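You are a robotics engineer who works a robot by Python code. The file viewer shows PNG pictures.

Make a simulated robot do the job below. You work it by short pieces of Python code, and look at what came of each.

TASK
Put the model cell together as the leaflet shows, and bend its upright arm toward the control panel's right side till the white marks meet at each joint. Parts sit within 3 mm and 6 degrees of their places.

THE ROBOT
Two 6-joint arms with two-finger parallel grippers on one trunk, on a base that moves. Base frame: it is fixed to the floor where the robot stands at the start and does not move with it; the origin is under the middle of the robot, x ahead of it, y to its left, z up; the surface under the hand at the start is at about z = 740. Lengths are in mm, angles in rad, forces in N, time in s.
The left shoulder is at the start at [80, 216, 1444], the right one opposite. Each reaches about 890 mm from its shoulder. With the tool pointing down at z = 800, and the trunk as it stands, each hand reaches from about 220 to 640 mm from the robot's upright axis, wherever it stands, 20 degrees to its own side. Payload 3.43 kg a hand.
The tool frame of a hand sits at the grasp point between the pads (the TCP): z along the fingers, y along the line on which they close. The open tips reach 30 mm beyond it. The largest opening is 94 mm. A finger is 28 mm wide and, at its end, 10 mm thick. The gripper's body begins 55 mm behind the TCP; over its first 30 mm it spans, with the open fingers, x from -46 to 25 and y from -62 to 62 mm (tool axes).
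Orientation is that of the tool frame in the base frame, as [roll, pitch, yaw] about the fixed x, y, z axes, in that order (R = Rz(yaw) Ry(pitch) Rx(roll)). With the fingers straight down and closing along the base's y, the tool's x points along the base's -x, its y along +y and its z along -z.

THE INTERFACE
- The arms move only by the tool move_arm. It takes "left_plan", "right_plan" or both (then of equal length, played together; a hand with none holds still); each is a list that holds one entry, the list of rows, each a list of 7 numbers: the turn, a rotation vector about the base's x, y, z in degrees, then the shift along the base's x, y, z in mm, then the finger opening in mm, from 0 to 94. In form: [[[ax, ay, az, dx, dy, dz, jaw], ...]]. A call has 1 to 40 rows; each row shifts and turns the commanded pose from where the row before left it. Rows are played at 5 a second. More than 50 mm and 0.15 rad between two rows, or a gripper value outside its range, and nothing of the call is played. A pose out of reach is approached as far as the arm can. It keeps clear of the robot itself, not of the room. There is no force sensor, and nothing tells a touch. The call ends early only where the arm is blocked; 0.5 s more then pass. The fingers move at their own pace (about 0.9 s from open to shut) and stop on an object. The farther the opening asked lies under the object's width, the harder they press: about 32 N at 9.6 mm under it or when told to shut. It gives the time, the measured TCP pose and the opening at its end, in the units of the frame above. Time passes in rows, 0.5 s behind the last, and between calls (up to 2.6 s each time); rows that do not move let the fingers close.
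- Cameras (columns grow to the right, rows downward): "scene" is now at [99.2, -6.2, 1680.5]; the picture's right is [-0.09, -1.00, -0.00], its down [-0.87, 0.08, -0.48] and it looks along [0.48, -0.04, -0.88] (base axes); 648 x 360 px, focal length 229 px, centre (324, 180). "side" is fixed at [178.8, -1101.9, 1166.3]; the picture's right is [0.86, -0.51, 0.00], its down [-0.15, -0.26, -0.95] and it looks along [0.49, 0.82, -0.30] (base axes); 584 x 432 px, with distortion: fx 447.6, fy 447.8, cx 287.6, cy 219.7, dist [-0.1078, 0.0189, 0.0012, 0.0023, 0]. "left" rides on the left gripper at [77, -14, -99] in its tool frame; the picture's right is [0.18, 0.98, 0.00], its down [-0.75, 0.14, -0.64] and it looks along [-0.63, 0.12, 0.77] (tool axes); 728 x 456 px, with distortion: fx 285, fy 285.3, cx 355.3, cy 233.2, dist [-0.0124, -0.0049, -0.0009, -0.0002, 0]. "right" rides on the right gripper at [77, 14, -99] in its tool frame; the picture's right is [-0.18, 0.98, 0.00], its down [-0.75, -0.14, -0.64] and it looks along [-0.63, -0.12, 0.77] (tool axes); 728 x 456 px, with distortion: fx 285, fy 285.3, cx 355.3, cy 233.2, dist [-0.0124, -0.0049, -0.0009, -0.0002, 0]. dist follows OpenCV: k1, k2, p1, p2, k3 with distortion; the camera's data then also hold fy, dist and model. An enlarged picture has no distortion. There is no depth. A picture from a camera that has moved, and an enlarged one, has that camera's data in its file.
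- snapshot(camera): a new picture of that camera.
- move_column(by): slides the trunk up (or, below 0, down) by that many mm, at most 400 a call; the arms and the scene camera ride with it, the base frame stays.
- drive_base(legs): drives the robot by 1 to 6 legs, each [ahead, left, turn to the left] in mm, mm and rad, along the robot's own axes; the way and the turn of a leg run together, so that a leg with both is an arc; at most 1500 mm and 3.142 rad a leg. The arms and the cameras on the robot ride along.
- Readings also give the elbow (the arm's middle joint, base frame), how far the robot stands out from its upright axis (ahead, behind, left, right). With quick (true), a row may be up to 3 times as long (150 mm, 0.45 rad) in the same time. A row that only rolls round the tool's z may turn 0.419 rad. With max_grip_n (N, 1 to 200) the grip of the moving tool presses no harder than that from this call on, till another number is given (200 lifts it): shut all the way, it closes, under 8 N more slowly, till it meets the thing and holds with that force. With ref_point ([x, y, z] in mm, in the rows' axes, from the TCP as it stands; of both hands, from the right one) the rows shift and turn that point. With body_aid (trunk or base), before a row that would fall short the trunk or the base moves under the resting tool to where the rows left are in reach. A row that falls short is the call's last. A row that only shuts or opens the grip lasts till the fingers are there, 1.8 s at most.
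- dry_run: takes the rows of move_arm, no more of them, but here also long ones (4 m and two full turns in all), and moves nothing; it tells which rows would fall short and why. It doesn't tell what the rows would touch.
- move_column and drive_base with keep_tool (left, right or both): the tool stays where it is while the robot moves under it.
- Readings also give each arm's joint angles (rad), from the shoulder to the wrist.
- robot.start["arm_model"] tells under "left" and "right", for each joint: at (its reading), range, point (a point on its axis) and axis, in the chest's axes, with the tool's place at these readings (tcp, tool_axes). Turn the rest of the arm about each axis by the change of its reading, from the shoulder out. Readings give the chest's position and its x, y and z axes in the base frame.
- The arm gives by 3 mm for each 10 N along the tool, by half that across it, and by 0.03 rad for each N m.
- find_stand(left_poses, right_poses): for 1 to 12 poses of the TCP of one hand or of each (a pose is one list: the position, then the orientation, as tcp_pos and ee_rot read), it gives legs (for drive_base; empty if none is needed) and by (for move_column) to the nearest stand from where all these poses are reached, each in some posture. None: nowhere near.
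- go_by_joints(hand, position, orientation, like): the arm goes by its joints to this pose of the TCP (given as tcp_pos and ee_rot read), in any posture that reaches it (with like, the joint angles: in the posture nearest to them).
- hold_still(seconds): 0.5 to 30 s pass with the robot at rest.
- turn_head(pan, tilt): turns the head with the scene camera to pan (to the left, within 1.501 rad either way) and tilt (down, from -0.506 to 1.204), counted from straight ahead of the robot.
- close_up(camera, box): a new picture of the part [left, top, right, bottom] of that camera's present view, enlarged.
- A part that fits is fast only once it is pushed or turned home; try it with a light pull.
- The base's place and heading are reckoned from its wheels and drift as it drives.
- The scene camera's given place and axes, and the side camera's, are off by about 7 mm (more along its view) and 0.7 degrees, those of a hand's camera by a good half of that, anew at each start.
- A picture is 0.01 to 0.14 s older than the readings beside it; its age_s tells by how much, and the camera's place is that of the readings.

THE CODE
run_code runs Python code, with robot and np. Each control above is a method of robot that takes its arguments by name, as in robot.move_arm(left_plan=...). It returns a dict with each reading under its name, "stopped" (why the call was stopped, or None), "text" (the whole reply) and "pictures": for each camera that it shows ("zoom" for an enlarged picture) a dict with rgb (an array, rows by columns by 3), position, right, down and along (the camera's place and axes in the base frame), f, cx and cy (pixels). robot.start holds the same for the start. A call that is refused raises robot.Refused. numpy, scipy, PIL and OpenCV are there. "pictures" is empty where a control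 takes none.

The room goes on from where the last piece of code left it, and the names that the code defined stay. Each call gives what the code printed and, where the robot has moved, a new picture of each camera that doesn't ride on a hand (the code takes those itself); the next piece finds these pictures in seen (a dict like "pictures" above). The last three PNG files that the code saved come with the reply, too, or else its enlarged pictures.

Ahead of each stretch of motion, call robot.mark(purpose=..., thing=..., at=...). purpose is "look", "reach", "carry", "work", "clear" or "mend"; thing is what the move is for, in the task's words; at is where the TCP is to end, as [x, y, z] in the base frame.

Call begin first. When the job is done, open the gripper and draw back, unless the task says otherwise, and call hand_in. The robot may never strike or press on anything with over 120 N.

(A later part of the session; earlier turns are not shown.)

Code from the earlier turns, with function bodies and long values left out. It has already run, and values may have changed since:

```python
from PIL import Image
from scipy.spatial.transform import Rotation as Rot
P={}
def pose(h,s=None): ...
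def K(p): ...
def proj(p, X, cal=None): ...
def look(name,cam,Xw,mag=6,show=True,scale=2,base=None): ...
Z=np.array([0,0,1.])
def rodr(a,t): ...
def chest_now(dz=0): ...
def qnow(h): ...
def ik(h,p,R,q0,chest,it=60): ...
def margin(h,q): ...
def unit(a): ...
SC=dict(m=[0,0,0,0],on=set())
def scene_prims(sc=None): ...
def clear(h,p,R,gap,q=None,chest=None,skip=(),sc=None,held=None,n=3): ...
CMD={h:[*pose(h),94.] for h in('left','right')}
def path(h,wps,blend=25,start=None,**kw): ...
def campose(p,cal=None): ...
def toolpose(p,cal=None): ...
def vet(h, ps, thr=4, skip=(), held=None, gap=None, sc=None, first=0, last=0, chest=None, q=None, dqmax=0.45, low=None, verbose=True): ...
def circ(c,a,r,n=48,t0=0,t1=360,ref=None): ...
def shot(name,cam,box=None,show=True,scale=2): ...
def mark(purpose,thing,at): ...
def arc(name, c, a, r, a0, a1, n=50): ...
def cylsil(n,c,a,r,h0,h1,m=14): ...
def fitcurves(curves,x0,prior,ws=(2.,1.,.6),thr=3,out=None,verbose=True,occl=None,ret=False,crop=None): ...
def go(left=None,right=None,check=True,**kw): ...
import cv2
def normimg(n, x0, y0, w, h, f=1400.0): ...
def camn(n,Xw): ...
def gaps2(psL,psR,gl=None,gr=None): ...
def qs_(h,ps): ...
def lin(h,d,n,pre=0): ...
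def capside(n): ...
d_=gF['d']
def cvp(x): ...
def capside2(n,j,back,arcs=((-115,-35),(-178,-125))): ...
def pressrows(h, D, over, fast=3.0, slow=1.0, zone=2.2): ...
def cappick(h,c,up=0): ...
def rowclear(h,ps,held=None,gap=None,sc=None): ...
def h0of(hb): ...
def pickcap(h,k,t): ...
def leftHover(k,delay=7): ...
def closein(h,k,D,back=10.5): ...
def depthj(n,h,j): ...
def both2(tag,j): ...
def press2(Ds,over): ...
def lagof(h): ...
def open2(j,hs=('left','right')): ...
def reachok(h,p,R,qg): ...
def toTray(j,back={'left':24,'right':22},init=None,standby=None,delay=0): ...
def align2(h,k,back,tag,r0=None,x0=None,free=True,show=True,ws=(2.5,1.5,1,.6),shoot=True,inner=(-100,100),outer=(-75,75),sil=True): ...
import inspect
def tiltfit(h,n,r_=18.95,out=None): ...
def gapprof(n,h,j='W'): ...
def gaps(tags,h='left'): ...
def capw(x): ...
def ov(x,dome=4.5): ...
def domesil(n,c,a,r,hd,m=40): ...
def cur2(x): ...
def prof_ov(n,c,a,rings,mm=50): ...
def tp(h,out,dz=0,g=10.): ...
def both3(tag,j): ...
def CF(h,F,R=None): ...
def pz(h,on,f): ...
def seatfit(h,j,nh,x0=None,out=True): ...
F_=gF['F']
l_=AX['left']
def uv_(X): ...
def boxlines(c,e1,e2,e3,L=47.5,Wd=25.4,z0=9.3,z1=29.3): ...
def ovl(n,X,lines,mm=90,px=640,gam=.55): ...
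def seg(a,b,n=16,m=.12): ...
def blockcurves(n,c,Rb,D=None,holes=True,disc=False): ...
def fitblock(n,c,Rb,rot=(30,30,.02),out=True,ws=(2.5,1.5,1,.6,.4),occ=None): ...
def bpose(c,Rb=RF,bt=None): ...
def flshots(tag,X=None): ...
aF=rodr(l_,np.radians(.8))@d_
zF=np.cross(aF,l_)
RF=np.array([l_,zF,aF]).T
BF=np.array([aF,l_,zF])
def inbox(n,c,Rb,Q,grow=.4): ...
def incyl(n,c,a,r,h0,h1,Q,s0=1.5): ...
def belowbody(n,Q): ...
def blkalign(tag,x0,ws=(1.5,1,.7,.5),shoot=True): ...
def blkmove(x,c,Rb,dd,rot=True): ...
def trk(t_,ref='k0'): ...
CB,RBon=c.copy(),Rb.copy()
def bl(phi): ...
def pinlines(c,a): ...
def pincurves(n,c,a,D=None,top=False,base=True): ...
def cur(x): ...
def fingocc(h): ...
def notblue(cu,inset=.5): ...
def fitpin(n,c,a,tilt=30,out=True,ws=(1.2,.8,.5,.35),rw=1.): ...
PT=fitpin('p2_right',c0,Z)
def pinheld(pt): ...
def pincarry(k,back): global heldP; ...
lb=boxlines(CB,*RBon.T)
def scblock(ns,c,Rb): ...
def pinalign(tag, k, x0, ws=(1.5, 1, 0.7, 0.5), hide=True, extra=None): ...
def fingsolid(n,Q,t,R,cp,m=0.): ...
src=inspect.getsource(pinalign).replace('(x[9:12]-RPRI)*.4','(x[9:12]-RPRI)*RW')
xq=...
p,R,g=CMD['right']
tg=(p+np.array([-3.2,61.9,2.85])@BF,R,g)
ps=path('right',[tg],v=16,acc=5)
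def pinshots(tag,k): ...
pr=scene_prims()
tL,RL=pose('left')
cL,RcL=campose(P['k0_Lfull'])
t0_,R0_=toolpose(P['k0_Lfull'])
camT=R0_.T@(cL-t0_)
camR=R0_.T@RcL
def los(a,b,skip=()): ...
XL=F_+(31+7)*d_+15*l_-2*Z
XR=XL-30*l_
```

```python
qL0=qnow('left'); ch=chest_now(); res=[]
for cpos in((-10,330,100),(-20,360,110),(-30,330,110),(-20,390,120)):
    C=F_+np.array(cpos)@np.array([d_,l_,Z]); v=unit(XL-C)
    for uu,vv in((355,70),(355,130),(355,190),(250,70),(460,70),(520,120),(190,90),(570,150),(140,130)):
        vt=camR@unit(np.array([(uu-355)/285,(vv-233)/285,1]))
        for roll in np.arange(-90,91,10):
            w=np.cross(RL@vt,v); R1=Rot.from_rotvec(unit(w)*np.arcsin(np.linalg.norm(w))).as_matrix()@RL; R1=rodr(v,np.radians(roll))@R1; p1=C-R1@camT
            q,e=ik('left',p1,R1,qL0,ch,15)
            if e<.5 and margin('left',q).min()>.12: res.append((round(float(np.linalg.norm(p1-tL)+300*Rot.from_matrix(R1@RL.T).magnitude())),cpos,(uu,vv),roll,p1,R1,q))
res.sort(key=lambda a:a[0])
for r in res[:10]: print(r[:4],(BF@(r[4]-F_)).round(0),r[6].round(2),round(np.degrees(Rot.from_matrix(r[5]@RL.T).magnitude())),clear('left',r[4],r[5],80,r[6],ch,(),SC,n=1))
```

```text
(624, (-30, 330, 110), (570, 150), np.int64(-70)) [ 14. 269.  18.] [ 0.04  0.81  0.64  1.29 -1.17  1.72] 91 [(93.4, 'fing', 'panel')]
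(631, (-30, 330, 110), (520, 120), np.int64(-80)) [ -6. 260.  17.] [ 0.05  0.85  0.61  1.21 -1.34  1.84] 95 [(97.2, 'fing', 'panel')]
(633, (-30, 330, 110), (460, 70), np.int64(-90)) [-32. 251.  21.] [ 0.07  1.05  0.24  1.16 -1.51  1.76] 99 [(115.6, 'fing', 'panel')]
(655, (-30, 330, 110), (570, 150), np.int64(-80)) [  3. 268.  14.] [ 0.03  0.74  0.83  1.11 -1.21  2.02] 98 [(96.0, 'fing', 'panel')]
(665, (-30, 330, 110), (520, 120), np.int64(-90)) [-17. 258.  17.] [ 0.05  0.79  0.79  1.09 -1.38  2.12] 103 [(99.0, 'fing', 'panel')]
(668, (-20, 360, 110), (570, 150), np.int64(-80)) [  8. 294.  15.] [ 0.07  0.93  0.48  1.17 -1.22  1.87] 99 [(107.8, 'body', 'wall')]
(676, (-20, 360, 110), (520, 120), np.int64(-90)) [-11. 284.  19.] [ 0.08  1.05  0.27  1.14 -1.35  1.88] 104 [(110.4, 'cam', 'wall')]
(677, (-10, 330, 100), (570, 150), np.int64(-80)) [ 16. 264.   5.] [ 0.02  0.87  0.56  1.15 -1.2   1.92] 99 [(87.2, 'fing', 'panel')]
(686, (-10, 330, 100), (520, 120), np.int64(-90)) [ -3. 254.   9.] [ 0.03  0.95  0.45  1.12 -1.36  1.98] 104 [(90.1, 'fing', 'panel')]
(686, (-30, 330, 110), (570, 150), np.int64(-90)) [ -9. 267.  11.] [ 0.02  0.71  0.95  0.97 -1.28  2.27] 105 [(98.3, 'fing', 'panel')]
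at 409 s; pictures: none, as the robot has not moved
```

```python
res=[]
for cpos in[(a,b,c) for a in(-70,-110,-150) for b in(250,310) for c in(70,130,180)]:
    C=F_+np.array(cpos)@np.array([d_,l_,Z]); v=unit(XL-C)
    for uu,vv in((355,40),(460,50),(250,50),(560,90),(140,90)):
        vt=camR@unit(np.array([(uu-355)/285,(vv-233)/285,1]))
        for roll in np.arange(-60,31,15):
            w=np.cross(RL@vt,v); R1=Rot.from_rotvec(unit(w)*np.arcsin(np.linalg.norm(w))).as_matrix()@RL; R1=rodr(v,np.radians(roll))@R1; p1=C-R1@camT
            q,e=ik('left',p1,R1,qL0,ch,12)
            if e<.5 and margin('left',q).min()>.1: res.append((round(float(np.linalg.norm(p1-tL)+300*Rot.from_matrix(R1@RL.T).magnitude())),cpos,(uu,vv),int(roll),p1,R1,q))
res.sort(key=lambda a:a[0]); seen_=set()
for r in res:
    if r[1] in seen_: continue
    seen_.add(r[1]); print(r[:4],(BF@(r[4]-F_)).round(0),r[6].round(2),round(np.degrees(Rot.from_matrix(r[5]@RL.T).magnitude())),clear('left',r[4],r[5],80,r[6],ch,(),SC,n=1))
shot('q1_Rfull','right',None,False)
Image.fromarray(np.hstack([P['k0_Rfull']['rgb'],P['q1_Rfull']['rgb']])).point(lambda v:int(255*(v/255)**.6)).resize((1960,614),Image.BICUBIC).save('a.png')
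```

```text
(152, (-150, 250, 180), (355, 40), 0) [-66. 228.  99.] [ 0.06  0.76  1.11  1.11 -1.76  0.6 ] 19 [(104.5, 'fing', 'panel')]
(175, (-150, 310, 180), (355, 40), 0) [-68. 274. 102.] [ 0.12  0.96  0.69  1.16 -1.81  0.38] 25 [(131.7, 'wrist', 'wall')]
(186, (-150, 250, 130), (355, 40), 0) [-59. 220.  60.] [ 0.06  0.74  0.95  1.22 -1.66  0.42] 21 [(97.8, 'fing', 'panel')]
(212, (-110, 250, 180), (355, 40), 0) [-34. 221.  94.] [ 0.01  0.93  0.77  1.07 -1.74  0.49] 25 [(76.5, 'fing', 'panel')]
(228, (-150, 310, 130), (355, 40), -15) [-73. 265.  51.] [ 0.13  0.97  0.43  1.25 -1.73  0.39] 31 [(142.7, 'wrist', 'wall')]
(242, (-110, 250, 130), (355, 40), 0) [-26. 212.  56.] [ 0.01  0.99  0.46  1.17 -1.63  0.23] 26 [(69.0, 'fing', 'panel')]
(252, (-110, 310, 180), (460, 50), -15) [-28. 271. 104.] [ 0.11  0.98  0.52  1.35 -1.6   0.6 ] 32 [(133.4, 'wrist', 'wall')]
(254, (-150, 250, 70), (355, 40), 0) [-50. 212.  18.] [ 0.05  0.81  0.56  1.38 -1.58  0.08] 27 [(92.3, 'fing', 'panel')]
(277, (-70, 250, 180), (460, 50), -15) [  5. 217.  95.] [-0.    0.95  0.62  1.24 -1.53  0.72] 30 [(65.1, 'fing', 'panel')]
(329, (-110, 310, 130), (460, 50), -30) [-33. 264.  52.] [ 0.11  0.95  0.36  1.44 -1.52  0.67] 45 [(134.3, 'fing', 'panel')]
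(359, (-70, 250, 130), (460, 50), -30) [  0. 208.  44.] [-0.    0.89  0.53  1.35 -1.44  0.8 ] 43 [(67.6, 'fing', 'panel')]
(375, (-70, 310, 180), (460, 50), -45) [-24. 267.  80.] [ 0.08  0.93  0.65  1.2  -1.56  1.21] 55 [(131.1, 'body', 'wall')]
(393, (-110, 250, 70), (460, 50), -30) [-21. 205.   6.] [ 0.02  0.84  0.33  1.64 -1.41  0.47] 48 [(79.4, 'fing', 'panel')]
(399, (-150, 310, 70), (140, 90), 30) [-56. 278.   4.] [ 0.04  1.04  0.42  0.73 -1.61 -0.52] 54 [(119.2, 'fing', 'plate')]
(458, (-70, 310, 130), (560, 90), -45) [  1. 267.  46.] [ 0.06  0.8   0.66  1.45 -1.26  1.16] 64 [(101.7, 'fing', 'panel')]
(497, (-110, 310, 70), (560, 90), -45) [-22. 264.   5.] [ 0.08  0.75  0.47  1.76 -1.26  0.86] 70 [(109.7, 'fing', 'panel')]
(524, (-70, 250, 70), (560, 90), -45) [ 13. 204.  -1.] [-0.04  0.72  0.55  1.71 -1.14  0.91] 68 [(45.4, 'fing', 'panel')]
(574, (-70, 310, 70), (560, 90), -60) [ -7. 252. -12.] [ 0.05  0.78  0.49  1.54 -1.2   1.25] 80 [(92.1, 'fing', 'panel')]
at 409 s; pictures: a.png
```

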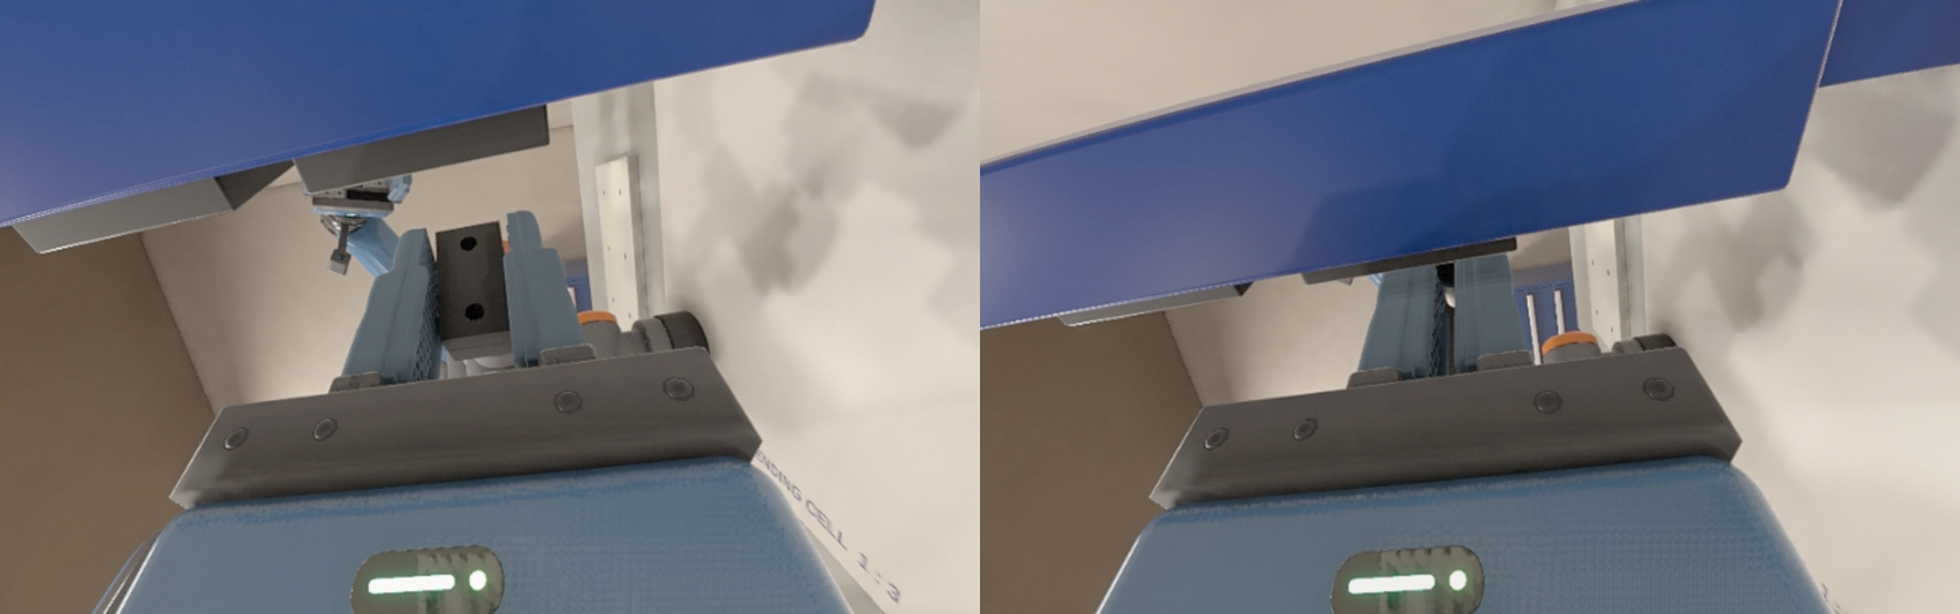

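```python
r=[r for r in res if r[1]==(-110,250,130)][0]
ps=path('left',[(r[4]+(CMD['left'][0]-tL),r[5],80.)],v=30,acc=10); vet('left',ps,thr=30); print(gaps2(ps,None,gr=11))
mark('look','pin',r[4]); go(left=ps+[ps[-1]])
def pinshots(tag,k):
    look(tag+'_right','right',CB+29.5*aF+(-8 if k=='L' else 12)*l_,4.5,False); look(tag+'_scene','scene',CB+22*aF,6,False); look(tag+'_left','left',CB+28*aF+5*l_,6,False)
pinshots('q2','L')
t,R=toolpose(P['q2_right']); cp_=t+R@PT[0]; ap=R@PT[1]; lp=[circ(cp_+h*ap,ap,r_,24) for h,r_ in((-8,3),(0,3),(0,6),(25,6))]
Image.fromarray(np.hstack([ovl('q2_left',CB+28*aF+8*l_,[],mm=75,px=900,gam=.55),ovl('q2_left',CB+28*aF+8*l_,lb+lp,mm=75,px=900,gam=.55)])).save('a.png')
```

```text
left 7 rows; ik err 0.0 margin 0.35 min|j6| 1.62 max dq 0.22 q end [ 0.01  0.97  0.5   1.18 -1.64  0.25] [(66.9, 6, ('fing', 'panel')), (77.7, 6, ('fing', 'bred')), (88.8, 6, ('fing', 'bsil')), (92.3, 6, ('fing', 'beacon'))]
[253, 240, 222, 204, 188, 177, 172]
left [693.9  38.5 975.8] err [ 1.11 -0.65 -2.56] [-0.08  0.06  0.19] gap 80.1 q [ 0.01  0.96  0.51  1.18 -1.64  0.26]
right [ 663.9 -187.6  914.5] err [-2.06  1.69 -4.46] [ 0.23  0.14 -0.05] gap 10.8 q [ 0.33  0.83  0.32  1.52 -1.69  2.72]
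chest [2.3, -11.2, 1297.5] t 411.1 stopped None
at 411 s; pictures: scene, side, a.png
```

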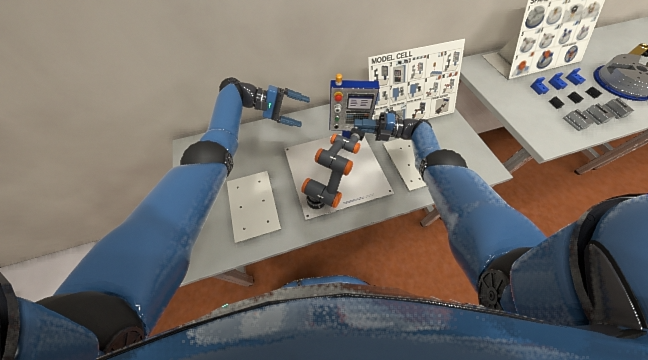

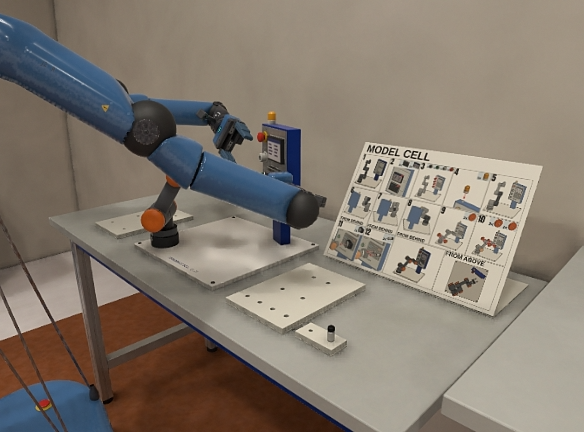

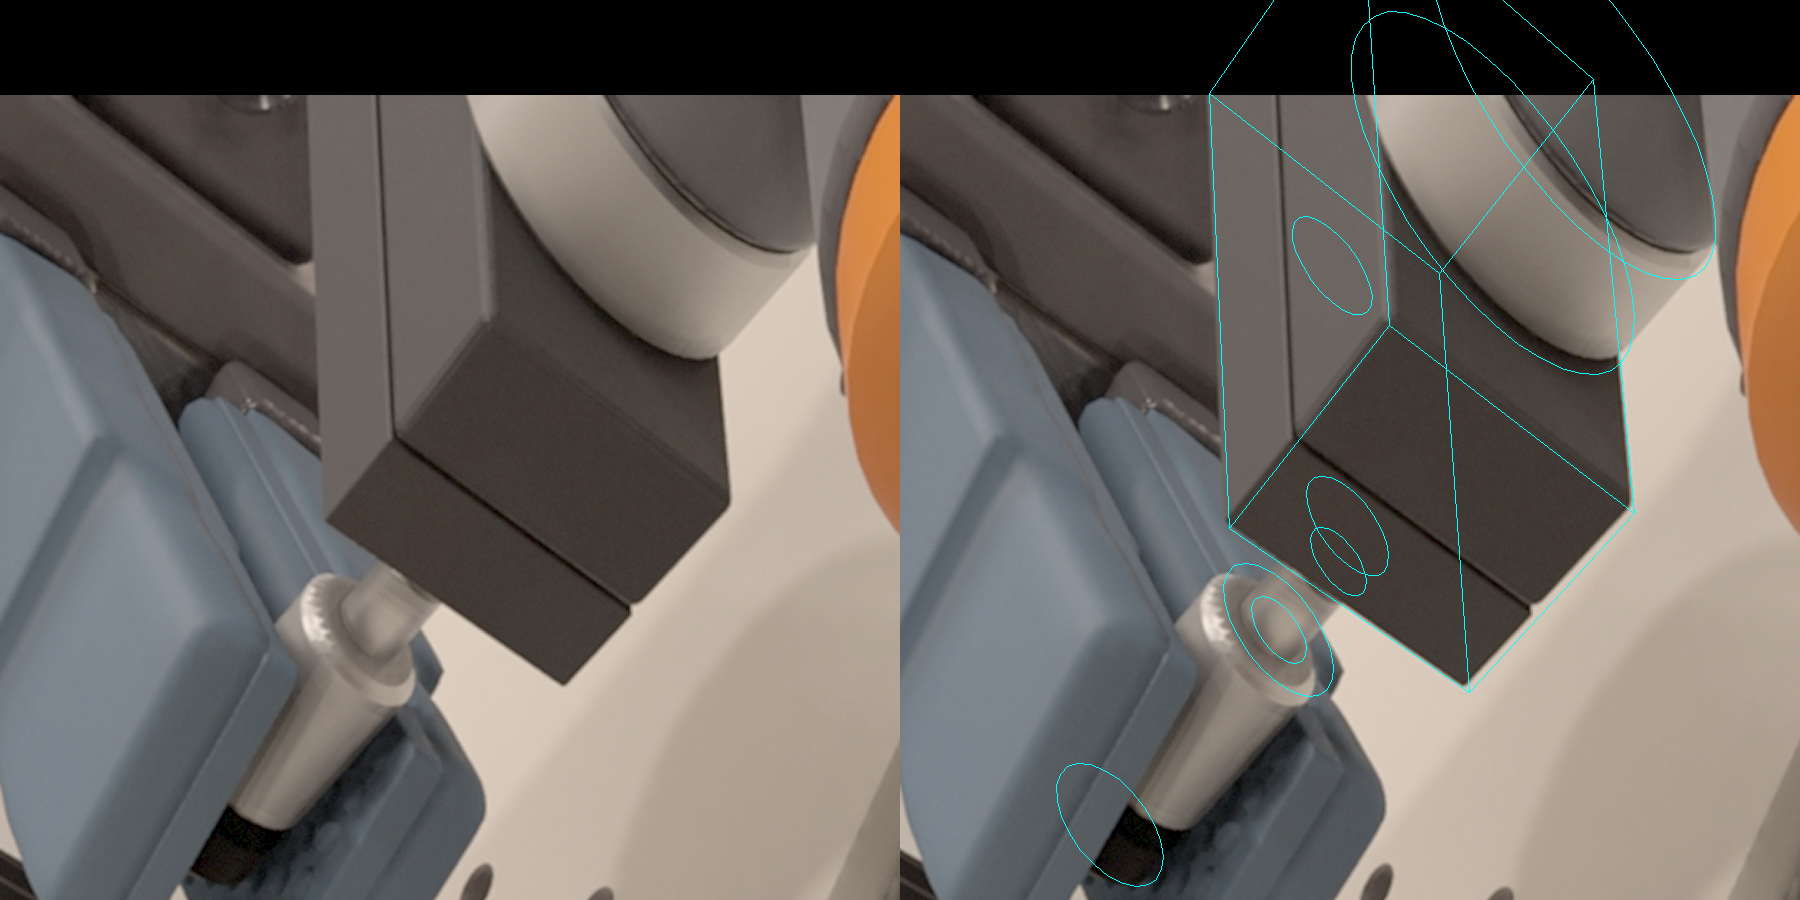

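```python
def bedges(n,c,Rb,E,b,dims):
    e1,e2,e3=Rb.T; hx,hy,z0,z1=dims[0]-b,dims[1]-b,dims[2]+b,dims[3]-b; C=lambda a,b_,z:c+a*hx*e1+b_*hy*e2+(z1 if z else z0)*e3
    return [(n,seg(C(*a),C(*b_),m),c+20*e3,'any',1,'b') for a,b_,m in E]
EL=[((1,1,1),(-.7,1,1),22),((1,1,1),(1,-1,1),18),((1,-1,1),(1,-1,0),14),((1,-1,0),(.3,-1,0),10)]
ES=[((1,1,1),(-1,1,1),22),((1,1,0),(1,1,1),12),((1,1,0),(1,-1,0),12),((-1,1,1),(-1,-1,1),12),((-1,-1,1),(-1,-1,0),12),((-1,-1,0),(-.55,-1,0),6)]
def pinalign(tag,k,x0,ws=(1.5,1,.6,.4),show=True,other=False):
    # x: shoulder from the hole's mouth d,l,z | scene offset | left offset | pin tilt 2 | block turn 3 | half length, half width, peg radius
    nl,ns=tag+'_left',tag+'_scene'; t,R=toolpose(P[tag+'_right']); sg=15 if k=='L' else -15; c0=t+R@PT[0]
    def geo(x):
        Rb=Rot.from_rotvec(np.radians(x[11:14])@BF).as_matrix()@RF; a=Rot.from_rotvec(np.radians(np.r_[0,x[9:11]])@BF).as_matrix()@Rb[:,2]
        return CB+Rb@np.array([sg+x[1],x[2],29.5+x[0]]),a,Rb
    def cur(x):
        c,a,Rb=geo(x); dims=(x[14],x[15],9.5,29.5); o=[]
        for n,of,E in((nl,x[6:9],EL),(ns,x[3:6],ES)):
            cs=c+of; o+=bedges(n,CB+of,Rb,E,.2,dims)
            o+=[(n,Q,cs+3*a,'any',1,'p') for Q in cylsil(n,cs,a,6.,1.2,16.5,26)]+[(n,arc(n,cs+.7*a,a,6.,-88,88,24),cs+8*a,'any',.6 if n==nl else .0001,'p0'),(n,arc(n,cs,a,5.3,95,265,20),cs,'any',.6,'p')]
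            o+=[(n,Q,cs-4*a,'any',1,'p') for Q in cylsil(n,cs,a,x[16],-1,-6.8,10)]+[(n,arc(n,cs,a,x[16],-80,80,12),cs-4*a,'any',.5,'p0')]
            if other:
                co=CB+of+Rb@np.array([15,0,29.5+SEAT]); o+=[(n,Q,co+9*Rb[:,2],'any',1,'o') for Q in cylsil(n,co,Rb[:,2],6.,1.2,16.5,20)]
        return o
    x=np.array(x0,float)
    for rep_ in(0,1):
        c,a,Rb=geo(x); vis=[]
        for cu in cur(x):
            n,Q,kk=cu[0],cu[1],cu[5]; of=x[6:9] if n==nl else x[3:6]; cam=campose(P[n])[0]; ok=fingsolid(n,Q-of+c0-c,t,R,cam,1.3)
            uv=proj(P[n],Q)/P[n]['scale']; H_,W_=P[n]['rgb'].shape[:2]; ok&=(uv[:,0]>8)&(uv[:,0]<W_-8)&(uv[:,1]>8)&(uv[:,1]<H_-8)
            if kk!='b': ok&=inbox(n,CB+of,Rb,Q,.6)
            if other and kk[0]=='p': ok&=incyl(n,CB+of+Rb@np.array([15,0,29.5]),Rb[:,2],6.7,0,28.5,Q)
            vis.append(ok)
        it=iter(vis)
        x=fitcurves(lambda x:[cu[:5] for cu in cur(x)],x,lambda x:np.r_[x[3:9]*.02,x[9:11]*.15,x[11:14]*.15,(x[14]-23.9)*.5,(x[15]-12.95)*.5,(x[16]-3)*.5],ws=ws[2*rep_:],thr=1.2,occl=lambda cu:next(it),out=[nl,ns] if rep_ and show else None,verbose=rep_)
    c,a,Rb=geo(x); print('shoulder from the hole d,l,z',x[:3].round(2),'peg tip',(x[:3]-8*(Rb.T@a)[[2,0,1]]).round(2),'tilt about l,z',x[9:11].round(2)); return x
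xq2=pinalign('q2','L',np.r_[11,.7,-1.2, 0,0,-2.7, 0,0,0, 0,0, 0,0,0, 23.9,12.95,3],ws=(2,1.2,.7,.4))
```

```text
fit [ 11.24   0.14  -0.58 -14.38   3.94  16.51   0.05   5.84   3.03  -4.47   2.    -0.2    0.62  -0.47  23.24  12.83   2.84] n [21, 18, 13, 10, 0, 24, 17, 9, 4, 6, 7, 11, 12, 12, 12, 12, 6, 14, 7, 14, 0, 0, 0, 2] med res 0.056
shoulder from the hole d,l,z [11.24  0.14 -0.58] peg tip [ 3.27 -0.13 -1.21] tilt about l,z [-4.47  2.  ]
at 411 s; pictures: f_q2_left.png
```

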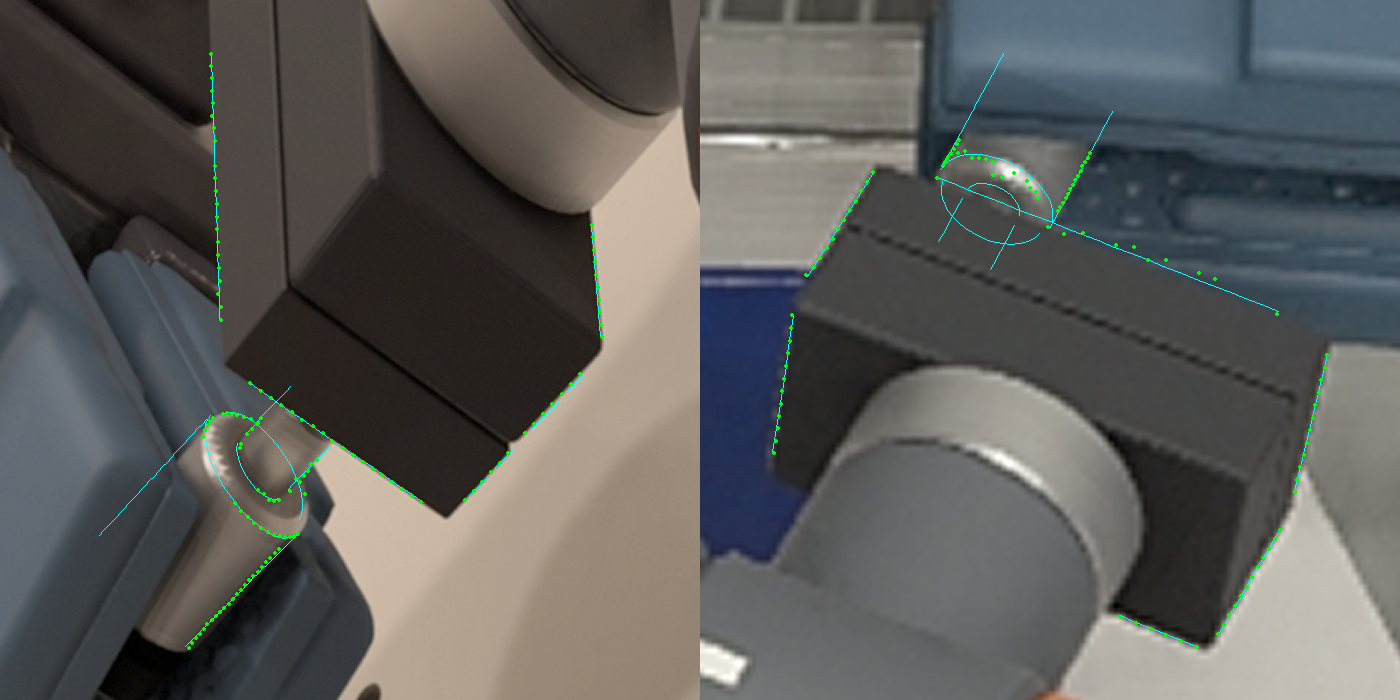

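```python
src=inspect.getsource(pinalign).replace("x[3:9]*.02,x[9:11]*.15,x[11:14]*.15","x[3:9]*.06,x[9:11]*TW,x[11:14]*.5").replace("lambda x:np.r_[x[3:9]","lambda x:np.r_[x[3:9]").replace("x=fitcurves(","x=fitcurves(")
exec(src); TW=20
xq2=pinalign('q2','L',np.r_[11,.3,-1., 0,0,-2.7, 0,0,0, 0,0, 0,0,0, 23.7,12.9,3],ws=(1.5,1.,.6,.4))
Image.fromarray(ovl('q2_left',CB+40*aF+15*l_,[],mm=34,px=900,gam=.6)).save('a.png')
```

```text
fit [11.62  0.32  0.11 -1.72  0.15  1.23 -0.03 -3.33 -2.09 -0.    0.    0.1   0.05 -0.12 23.81 13.73  3.48] n [21, 17, 4, 10, 0, 25, 20, 11, 0, 7, 4, 12, 12, 12, 12, 12, 6, 16, 6, 21, 0, 0, 0, 10] med res 0.06
shoulder from the hole d,l,z [11.62  0.32  0.11] peg tip [3.62 0.32 0.11] tilt about l,z [-0.  0.]
at 411 s; pictures: f_q2_left.png, a.png
```

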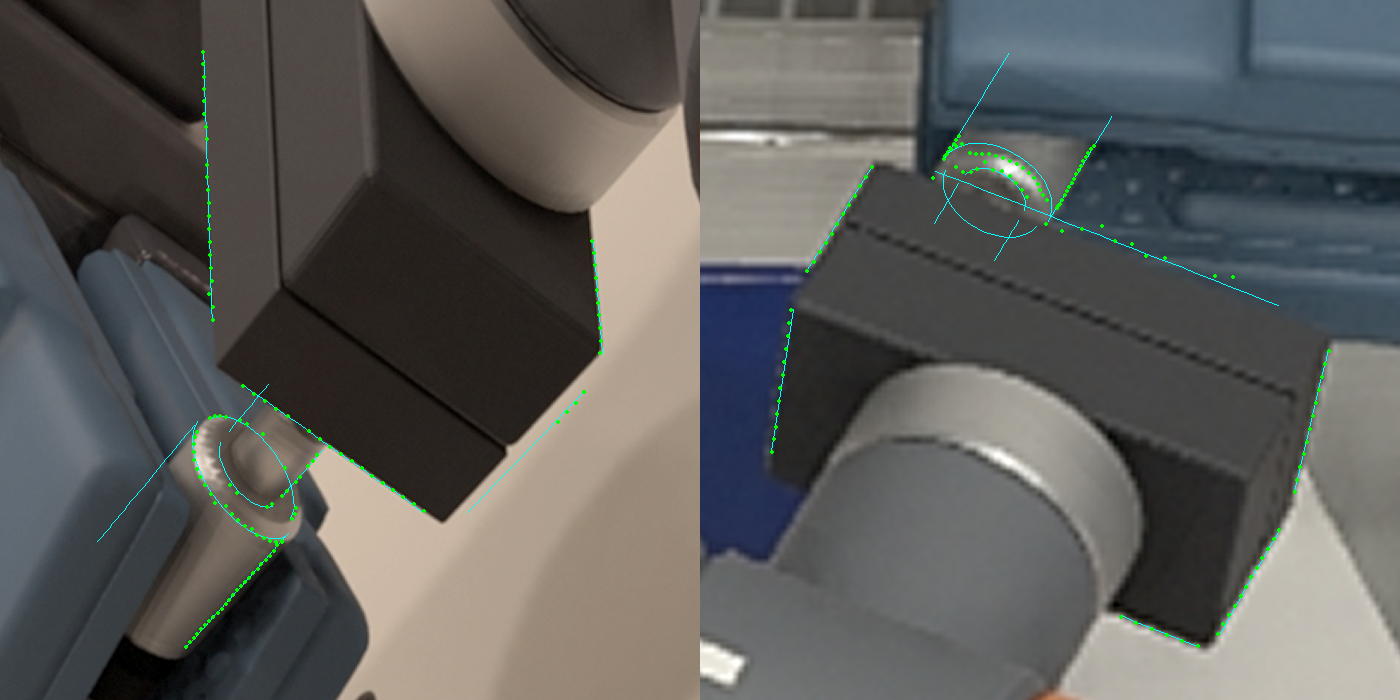

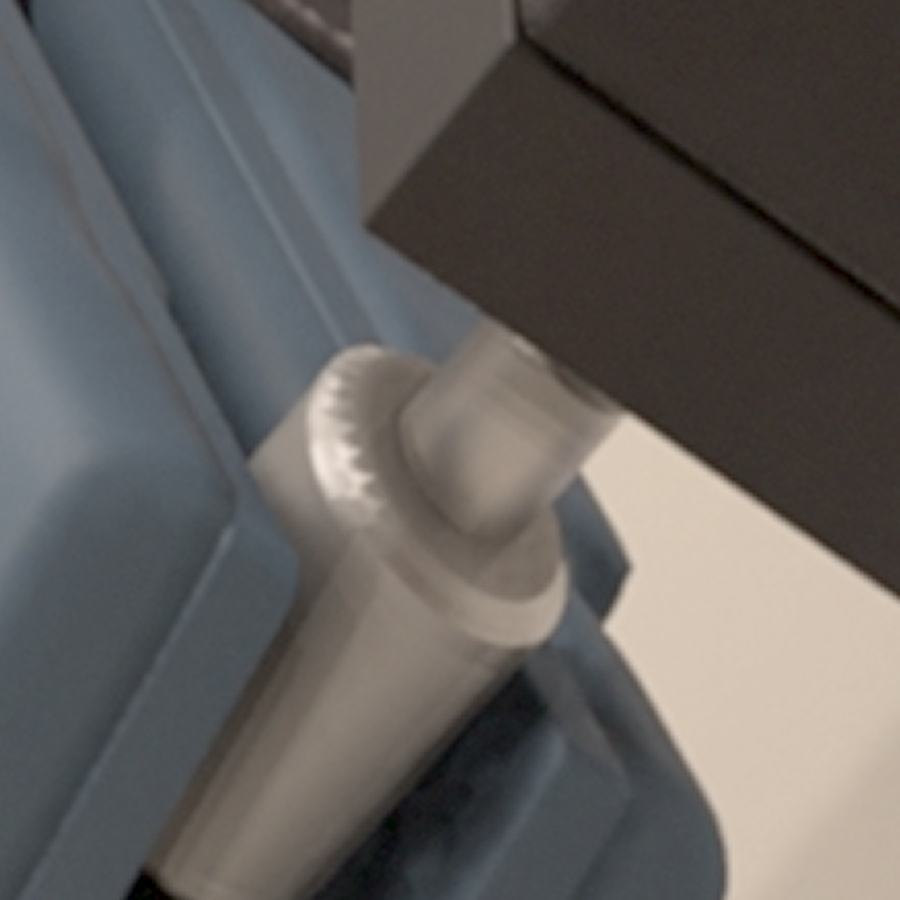

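```python
OFF={'left':np.array([0.05,1.,1.]),'scene':np.array([0,0,-2.7])}; DIM=(23.85,12.9,9.5,29.5)
def inimg(n,Q): uv=proj(P[n],Q)/P[n]['scale']; H_,W_=P[n]['rgb'].shape[:2]; return (uv[:,0]>8)&(uv[:,0]<W_-8)&(uv[:,1]>8)&(uv[:,1]<H_-8)
def blockin(n,cam,E,ws=(2.5,1.5,.8,.5,.35)):
    f=lambda x:(CB+x[:3],Rot.from_rotvec(np.radians(x[3:6])@BF).as_matrix()@RF)
    x=fitcurves(lambda x:[cu[:5] for cu in bedges(n,*f(x),E,.2,DIM)],np.r_[OFF[cam],0,0,0],lambda x:np.r_[x[:3]*.05,x[3:6]*.4],ws=ws,thr=2,occl=lambda cu:inimg(n,cu[1])); OFF[cam]=x[:3]; return f(x)
def pinalign(tag,k,x0,ws=(1.2,.8,.5,.35),other=False):
    nl,ns=tag+'_left',tag+'_scene'; t,R=toolpose(P[tag+'_right']); sg=15 if k=='L' else -15; c0=t+R@PT[0]
    B={nl:blockin(nl,'left',EL),ns:blockin(ns,'scene',ES)}
    def cur(x):
        o=[]
        for n,E in((nl,EL),(ns,ES)):
            cb,Rb=B[n]; a=Rb[:,2]; cs=cb+Rb@np.array([sg+x[1],x[2],29.5+x[0]]); o+=[cu[:4]+(1e-4,'b',cs) for cu in bedges(n,cb,Rb,E,.2,DIM)]
            sil=cylsil(n,cs,a,6.,1.5,9,14); low=int(sil[1][0][2]<sil[0][0][2])
            o+=[(n,Q,cs+3*a,'any',1,'p',cs) for i,Q in enumerate(sil) if n==ns or i!=low]
            o+=[(n,Q,cs-4*a,'any',1,'p',cs) for Q in cylsil(n,cs,a,x[3],-1.5,-6.5,12)]
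            o+=[(n,arc(n,cs+1.15*a,a,6.,*w,6),cs,'any',1,'p',cs) for w in((92,125),(-125,-92))]+[(n,arc(n,cs,a,x[3],-75,75,12),cs-4*a,'any',.5 if n==nl else 1e-4,'p',cs)]
        return o
    x=np.array(x0,float)
    for rep_ in(0,1):
        vis=[]
        for cu in cur(x):
            n,Q,kk=cu[0],cu[1],cu[5]; cb,Rb=B[n]; ok=inimg(n,Q)
            if kk!='b':
                ok&=inbox(n,cb,Rb,Q,.5)&fingsolid(n,Q-cu[6]+c0+FM*aF,t,R,campose(P[n])[0],.3)
                if other: ok&=incyl(n,cb+Rb@np.array([15,0,29.5]),Rb[:,2],6.7,0,28.5,Q)
            vis.append(ok)
        it=iter(vis)
        x=fitcurves(lambda x:[cu[:5] for cu in cur(x)],x,lambda x:np.r_[(x[3]-3)*.7,(x[:3]-x0[:3])*.01],ws=ws[2*rep_:],thr=1.2,occl=lambda cu:next(it),out=[nl,ns] if rep_ else None,verbose=rep_)
    print('shoulder from the hole d,l,z',x[:3].round(2)); return x
FM=-1.
xq2=pinalign('q2','L',np.r_[11.3,.2,-.6,3])
```

```text
fit [-0.24  4.44  2.49 -0.01  0.42 -0.12] n [20, 18, 13, 10] med res 0.058
fit [-2.47  0.48  2.14 -0.04  0.09 -0.33] n [14, 12, 12, 12, 12, 6] med res 0.056
fit [10.85  0.6  -0.89  2.86] n [20, 18, 13, 10, 9, 6, 10, 6, 6, 7, 16, 12, 12, 12, 12, 6, 9, 12, 0, 0, 0, 1, 1] med res 0.0
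shoulder from the hole d,l,z [10.85  0.6  -0.89]
at 411 s; pictures: f_q2_left.png
```

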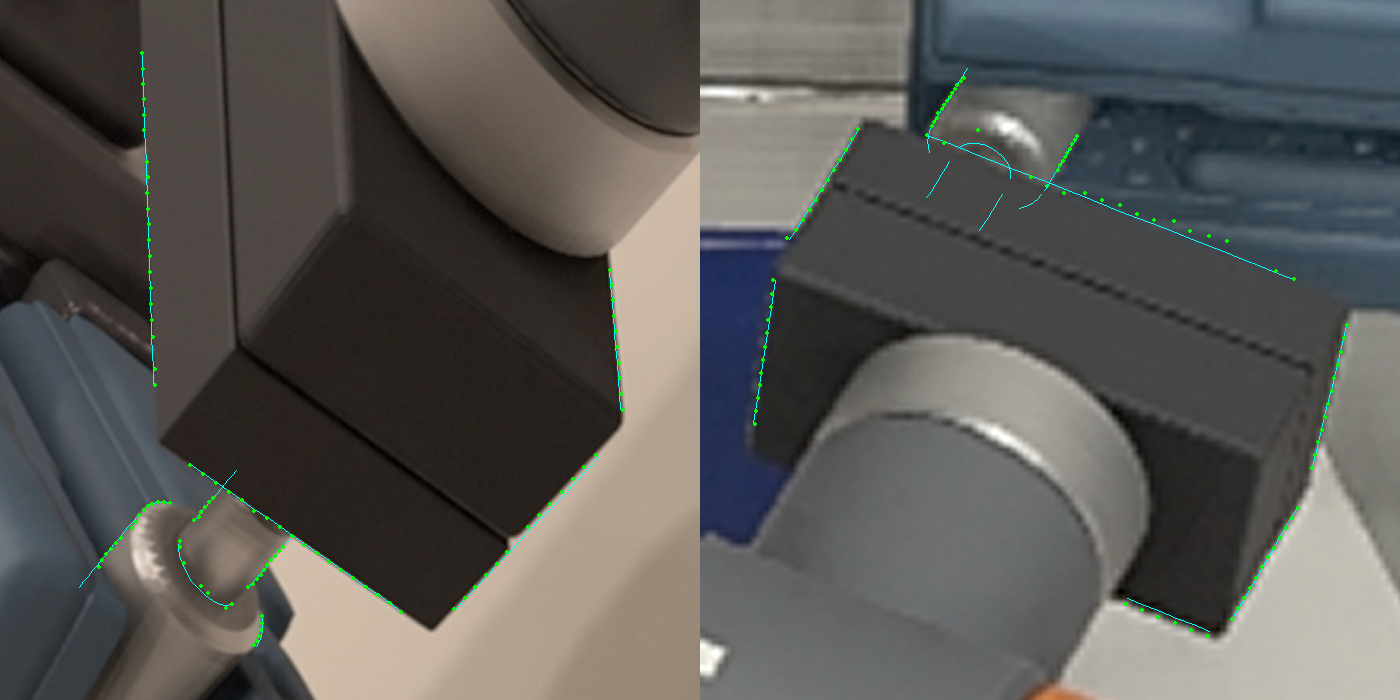

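```python
p,R,g=CMD['right']; mark('work','pin',p-11*aF)
go(right=[(p+np.array(v)@BF,R,g) for v in((-.6,-.6,.9),(-1.3,-.6,.9),(-2,-.6,.9),(-2,-.6,.9),(-2,-.6,.9))])
pinshots('q3','L'); xq3=pinalign('q3','L',np.r_[8.85,0,0,3],ws=(1.6,1,.6,.35))
```

```text
left [694.1  38.7 975.6] err [ 1.31 -0.45 -2.76] [0.03 0.06 0.32] gap 80.1 q [ 0.01  0.96  0.52  1.18 -1.64  0.26]
right [ 662.1 -187.3  916.7] err [-1.85  1.46 -3.19] [ 0.23  0.14 -0.05] gap 10.8 q [ 0.33  0.79  0.39  1.53 -1.7   2.77]
chest [2.3, -11.2, 1297.5] t 412.1 stopped None
fit [-0.58  4.39  2.41 -0.03  0.59 -0.1 ] n [21, 18, 13, 10] med res 0.058
fit [-2.05  0.41  1.86 -0.08  0.07 -0.57] n [15, 12, 12, 12, 12, 6] med res 0.071
fit [ 9.27 -0.01  0.34  2.9 ] n [21, 18, 13, 10, 9, 2, 6, 5, 6, 9, 14, 12, 12, 12, 12, 6, 9, 10, 0, 0, 0, 0, 0] med res 0.0
shoulder from the hole d,l,z [ 9.27 -0.01  0.34]
at 412 s; pictures: scene, side, f_q3_left.png
```

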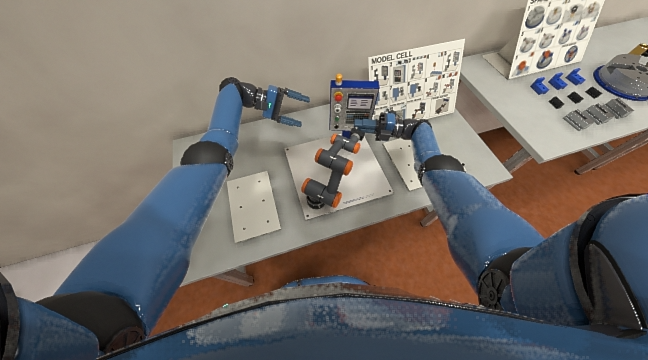

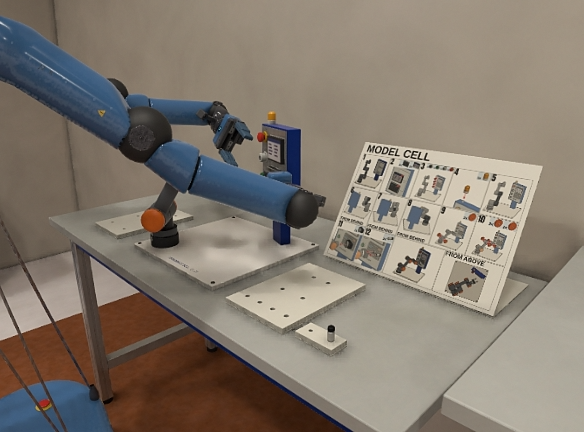

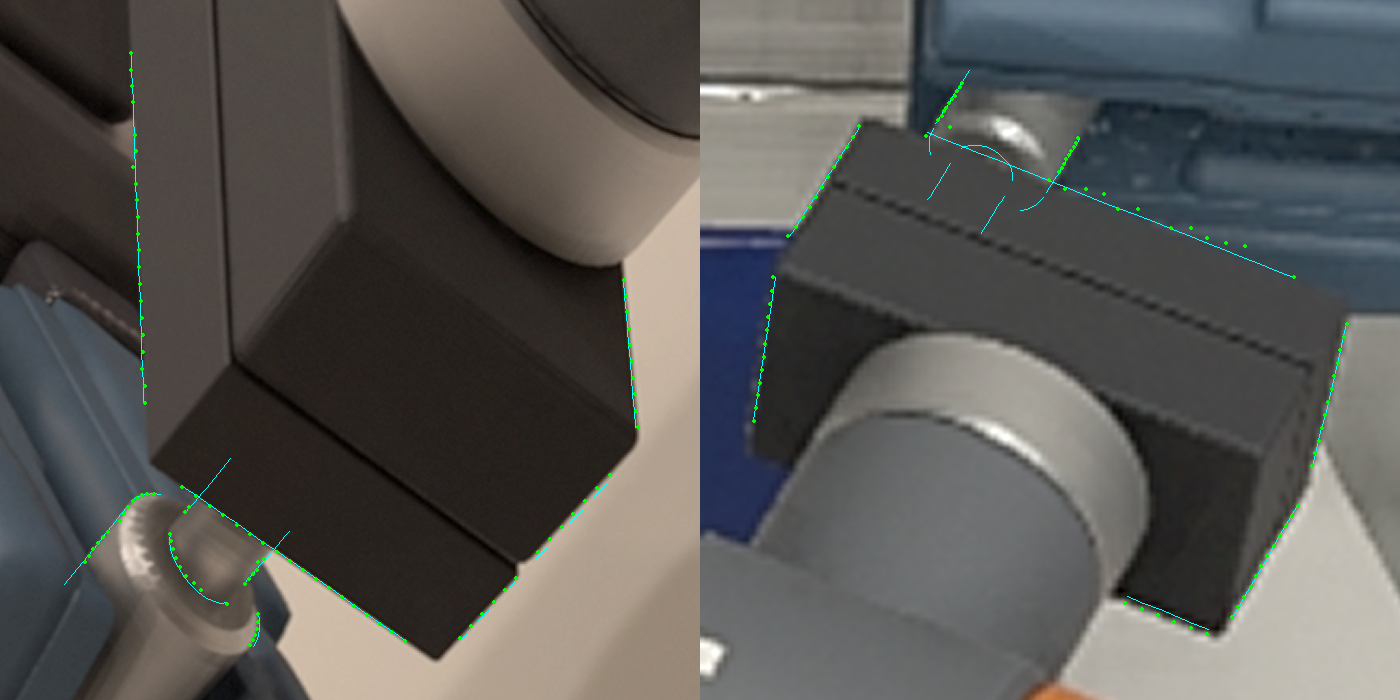

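```python
def track(tag,ref,xref,k,guess):
    t,R=toolpose(P[ref+'_right']); c0=t+R@PT[0]; sg=15 if k=='L' else -15; A=[]; b=[]; cc_=[]
    for cam,ft,bk,w in(('left',[-10,-9,28],[23.8,12.9,20.5],70),('scene',[-11,-9,26],[23.8,12.9,14],40)):
        n0,n1=ref+'_'+cam,tag+'_'+cam; of=OFF[cam]; Xf=CB+of+RF@np.array([sg+xref[1],xref[2],29.5+xref[0]])+t+R@np.array(ft)-c0; Xb_=CB+of+RF@np.array(bk)
        J=np.array([(camn(n0,Xf+.5*e)-camn(n0,Xf-.5*e))[:2] for e in BF]).T
        def sh(X,g):
            c=camn(n0,X); I0=normimg(n0,c[0]-w/2800,c[1]-w/2800,w,w); I1=normimg(n1,c[0]+g[0]-w/2800,c[1]+g[1]-w/2800,w,w)
            cc,M=cv2.findTransformECC(I0,I1,np.eye(2,3,dtype=np.float32),cv2.MOTION_TRANSLATION,(3,100,1e-6),None,3); cc_.append(round(cc,3)); return M[:,2]/1400+g
        sb=sh(Xb_,np.zeros(2)); sf=sh(Xf,J@guess+sb); r=np.linalg.norm(Xf-campose(P[n0])[0]); A+=list(J*r); b+=list((sf-sb)*r)
        if cam=='scene': tr=(sb*r).round(2)
    D,res=np.linalg.lstsq(np.array(A),np.array(b),rcond=None)[:2]; print('hand: shoulder from the hole d,l,z',(xref[:3]+D).round(2),'res',np.sqrt(res).round(2),cc_,'head shift',tr); return xref[:3]+D
print(pose('right')[1][:,1]); track('q3','q2',xq2,'L',np.array([-2,-.6,.9]))
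p,R,g=CMD['right']; pq=p-.3*zF
go(right=[(pq-x*aF,R,g) for x in(1,2.1,3.2,4.3,4.3,4.3)])
pinshots('q4','L'); x4=track('q4','q3',xq3,'L',np.array([-4,0,-.3]))
Image.fromarray(np.hstack([ovl('q4_left',CB+OFF['left']+33*aF+15*l_,[],mm=50,gam=.6),ovl('q4_scene',CB+30*aF+5*l_,[],mm=70,gam=.7)])).save('a.png')
```

```text
[-0.01  0.01 -1.  ]
hand: shoulder from the hole d,l,z [9.35 0.04 0.34] res [0.06] [0.993, 0.998, 0.999, 0.976] head shift [0.04 0.01]
left [694.   38.8 975.7] err [ 1.21 -0.35 -2.66] [0.03 0.06 0.32] gap 80.1 q [ 0.01  0.96  0.52  1.18 -1.64  0.26]
right [ 659.1 -185.2  917.1] err [-1.18  1.31 -2.55] [ 0.23  0.14 -0.05] gap 10.8 q [ 0.33  0.74  0.5   1.53 -1.7   2.82]
chest [2.3, -11.2, 1297.5] t 413.4 stopped None
hand: shoulder from the hole d,l,z [4.87 0.12 0.66] res [1.01] [0.96, 0.997, 0.979, 0.7] head shift [-0.44  0.11]
at 413 s; pictures: scene, side, a.png
```

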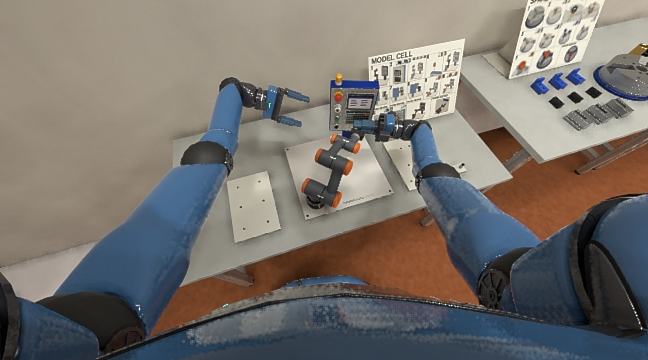

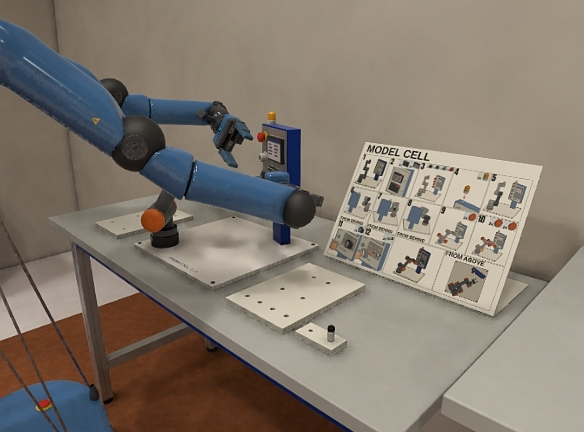

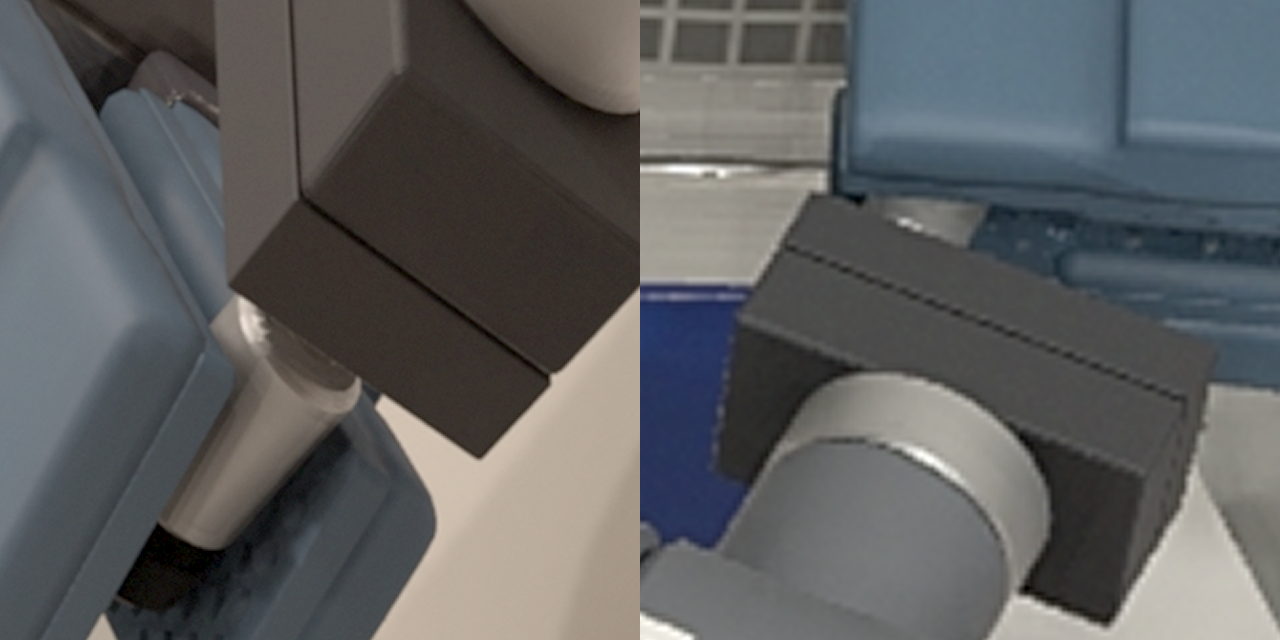

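```python
src=inspect.getsource(track).replace("('left',[-10,-9,28],[23.8,12.9,20.5],70),('scene',[-11,-9,26],[23.8,12.9,14],40)","('left',[-6,-14,29],[23.8,12.9,20.5],70),('scene',[-5,-17,12],[23.8,12.9,12],30)"); exec(src)
track('q3','q2',xq2,'L',np.array([-2,-.6,.9])); x4=track('q4','q3',xq3,'L',np.array([-4,0,-.3]))
```

```text
hand: shoulder from the hole d,l,z [ 9.82 -0.59 -0.  ] res [0.03] [0.993, 0.998, 1.0, 0.946] head shift [0.02 0.01]
Traceback (most recent call last):
  File "code350", line 2, in <module>
    track('q3','q2',xq2,'L',np.array([-2,-.6,.9])); x4=track('q4','q3',xq3,'L',np.array([-4,0,-.3]))
                                                       ~~~~~^^^^^^^^^^^^^^^^^^^^^^^^^^^^^^^^^^^^^^^^
cv2.error: OpenCV(4.12.0) /io/opencv/modules/video/src/ecc.cpp:589: error: (-7:Iterations do not converge) The algorithm stopped before its convergence. The correlation is going to be minimized. Images may be uncorrelated or non-overlapped in function 'findTransformECC'
at 413 s; pictures: none, as the robot has not moved
```

```python
def track(tag,ref,xref,k,guess):
    t,R=toolpose(P[ref+'_right']); c0=t+R@PT[0]; sg=15 if k=='L' else -15; A=[]; b=[]; cc_=[]; ims=[]
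    for cam,ft,bk,w,hh in(('left',[-6,-14,29],[23.8,12.9,20.5],70,70),('scene',[-9,-13,6],[23.8,12.9,12],56,26)):
        n0,n1=ref+'_'+cam,tag+'_'+cam; of=OFF[cam]; Xf=CB+of+RF@np.array([sg+xref[1],xref[2],29.5+xref[0]])+t+R@np.array(ft)-c0; Xb_=CB+of+RF@np.array(bk)
        J=np.array([(camn(n0,Xf+.5*e)-camn(n0,Xf-.5*e))[:2] for e in BF]).T
        def sh(X,g,w,hh):
            c=camn(n0,X); I0=normimg(n0,c[0]-w/2800,c[1]-hh/2800,w,hh); I1=normimg(n1,c[0]+g[0]-w/2800,c[1]+g[1]-hh/2800,w,hh); ims.extend([cv2.resize(i,(w*4,hh*4)) for i in(I0,I1)])
            try: cc,M=cv2.findTransformECC(I0,I1,np.eye(2,3,dtype=np.float32),cv2.MOTION_TRANSLATION,(3,100,1e-6),None,3)
            except cv2.error: cc,M=0,np.zeros((2,3))
            cc_.append(round(cc,3)); return M[:,2]/1400+g
        sb=sh(Xb_,np.zeros(2),*( (70,70) if cam=='left' else (30,30))); sf=sh(Xf,J@guess+sb,w,hh); r=np.linalg.norm(Xf-campose(P[n0])[0]); A+=list(J*r); b+=list((sf-sb)*r)
        if cam=='scene': tr=(sb*r).round(2)
    A=np.array(A); b=np.array(b); D,res=np.linalg.lstsq(A,b,rcond=None)[:2]; D2=np.linalg.solve(A[:2][:,[0,2]],b[:2]+A[:2,1]*xref[1])
    print('hand: shoulder from the hole d,l,z',(xref[:3]+D).round(2),'res',np.sqrt(res).round(2),'| left only, l=0: d,z',(xref[[0,2]]+D2).round(2),cc_,'head shift',tr); return xref[:3]+D
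track('q3','q2',xq2,'L',np.array([-2,-.6,.9])); x4=track('q4','q3',xq3,'L',np.array([-4,0,-.3]))
```

```text
hand: shoulder from the hole d,l,z [ 9.42 -0.09  0.24] res [0.03] | left only, l=0: d,z [9.37 0.3 ] [0.993, 0.998, 1.0, 0.997] head shift [0.02 0.01]
hand: shoulder from the hole d,l,z [4.31 0.48 0.44] res [0.05] | left only, l=0: d,z [4.69 0.21] [0.96, 0.999, 0.998, 0.952] head shift [-0.08  0.01]
at 413 s; pictures: none, as the robot has not moved
```

```python
p,R,g=CMD['right']; pq=p-.25*l_-.25*zF; pb=pq-4.2*aF
go(right=[(pq-x*aF,R,g) for x in(1.3,2.5,3.4,4.2)]+[(pb+CF('right',-f*aF),R,g) for f in(4,7.5,10.5,10.5,10.5)])
pinshots('q5','L'); x5=track('q5','q4',x4,'L',np.array([-4.2,-.2,-.2]))
def pinview(tags): Image.fromarray(np.vstack([np.hstack([ovl(t_+'_left',CB+OFF['left']+33*aF+8*l_,[],mm=62,gam=.6,px=600) for t_ in tags]),np.hstack([ovl(t_+'_scene',CB+30*aF+0*l_,[],mm=80,gam=.7,px=600) for t_ in tags])])).save('a.png')
pinview(['q4','q5'])
```

```text
left [694.4  38.3 975.4] err [ 1.61 -0.85 -2.96] [0.03 0.06 0.32] gap 80.1 q [ 0.01  0.96  0.52  1.18 -1.64  0.26]
right [ 654.8 -182.1  916.9] err [-0.52  1.03 -2.58] [ 0.23  0.14 -0.05] gap 10.8 q [ 0.32  0.7   0.57  1.54 -1.69  2.85]
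chest [2.8, -11.6, 1297.5] t 415.3 stopped None
hand: shoulder from the hole d,l,z [ 0.08  0.38 -0.  ] res [0.22] | left only, l=0: d,z [ 0.44 -0.12] [0.979, 0.997, 0.983, 0.963] head shift [-0.24 -0.02]
at 415 s; pictures: scene, side, a.png
```

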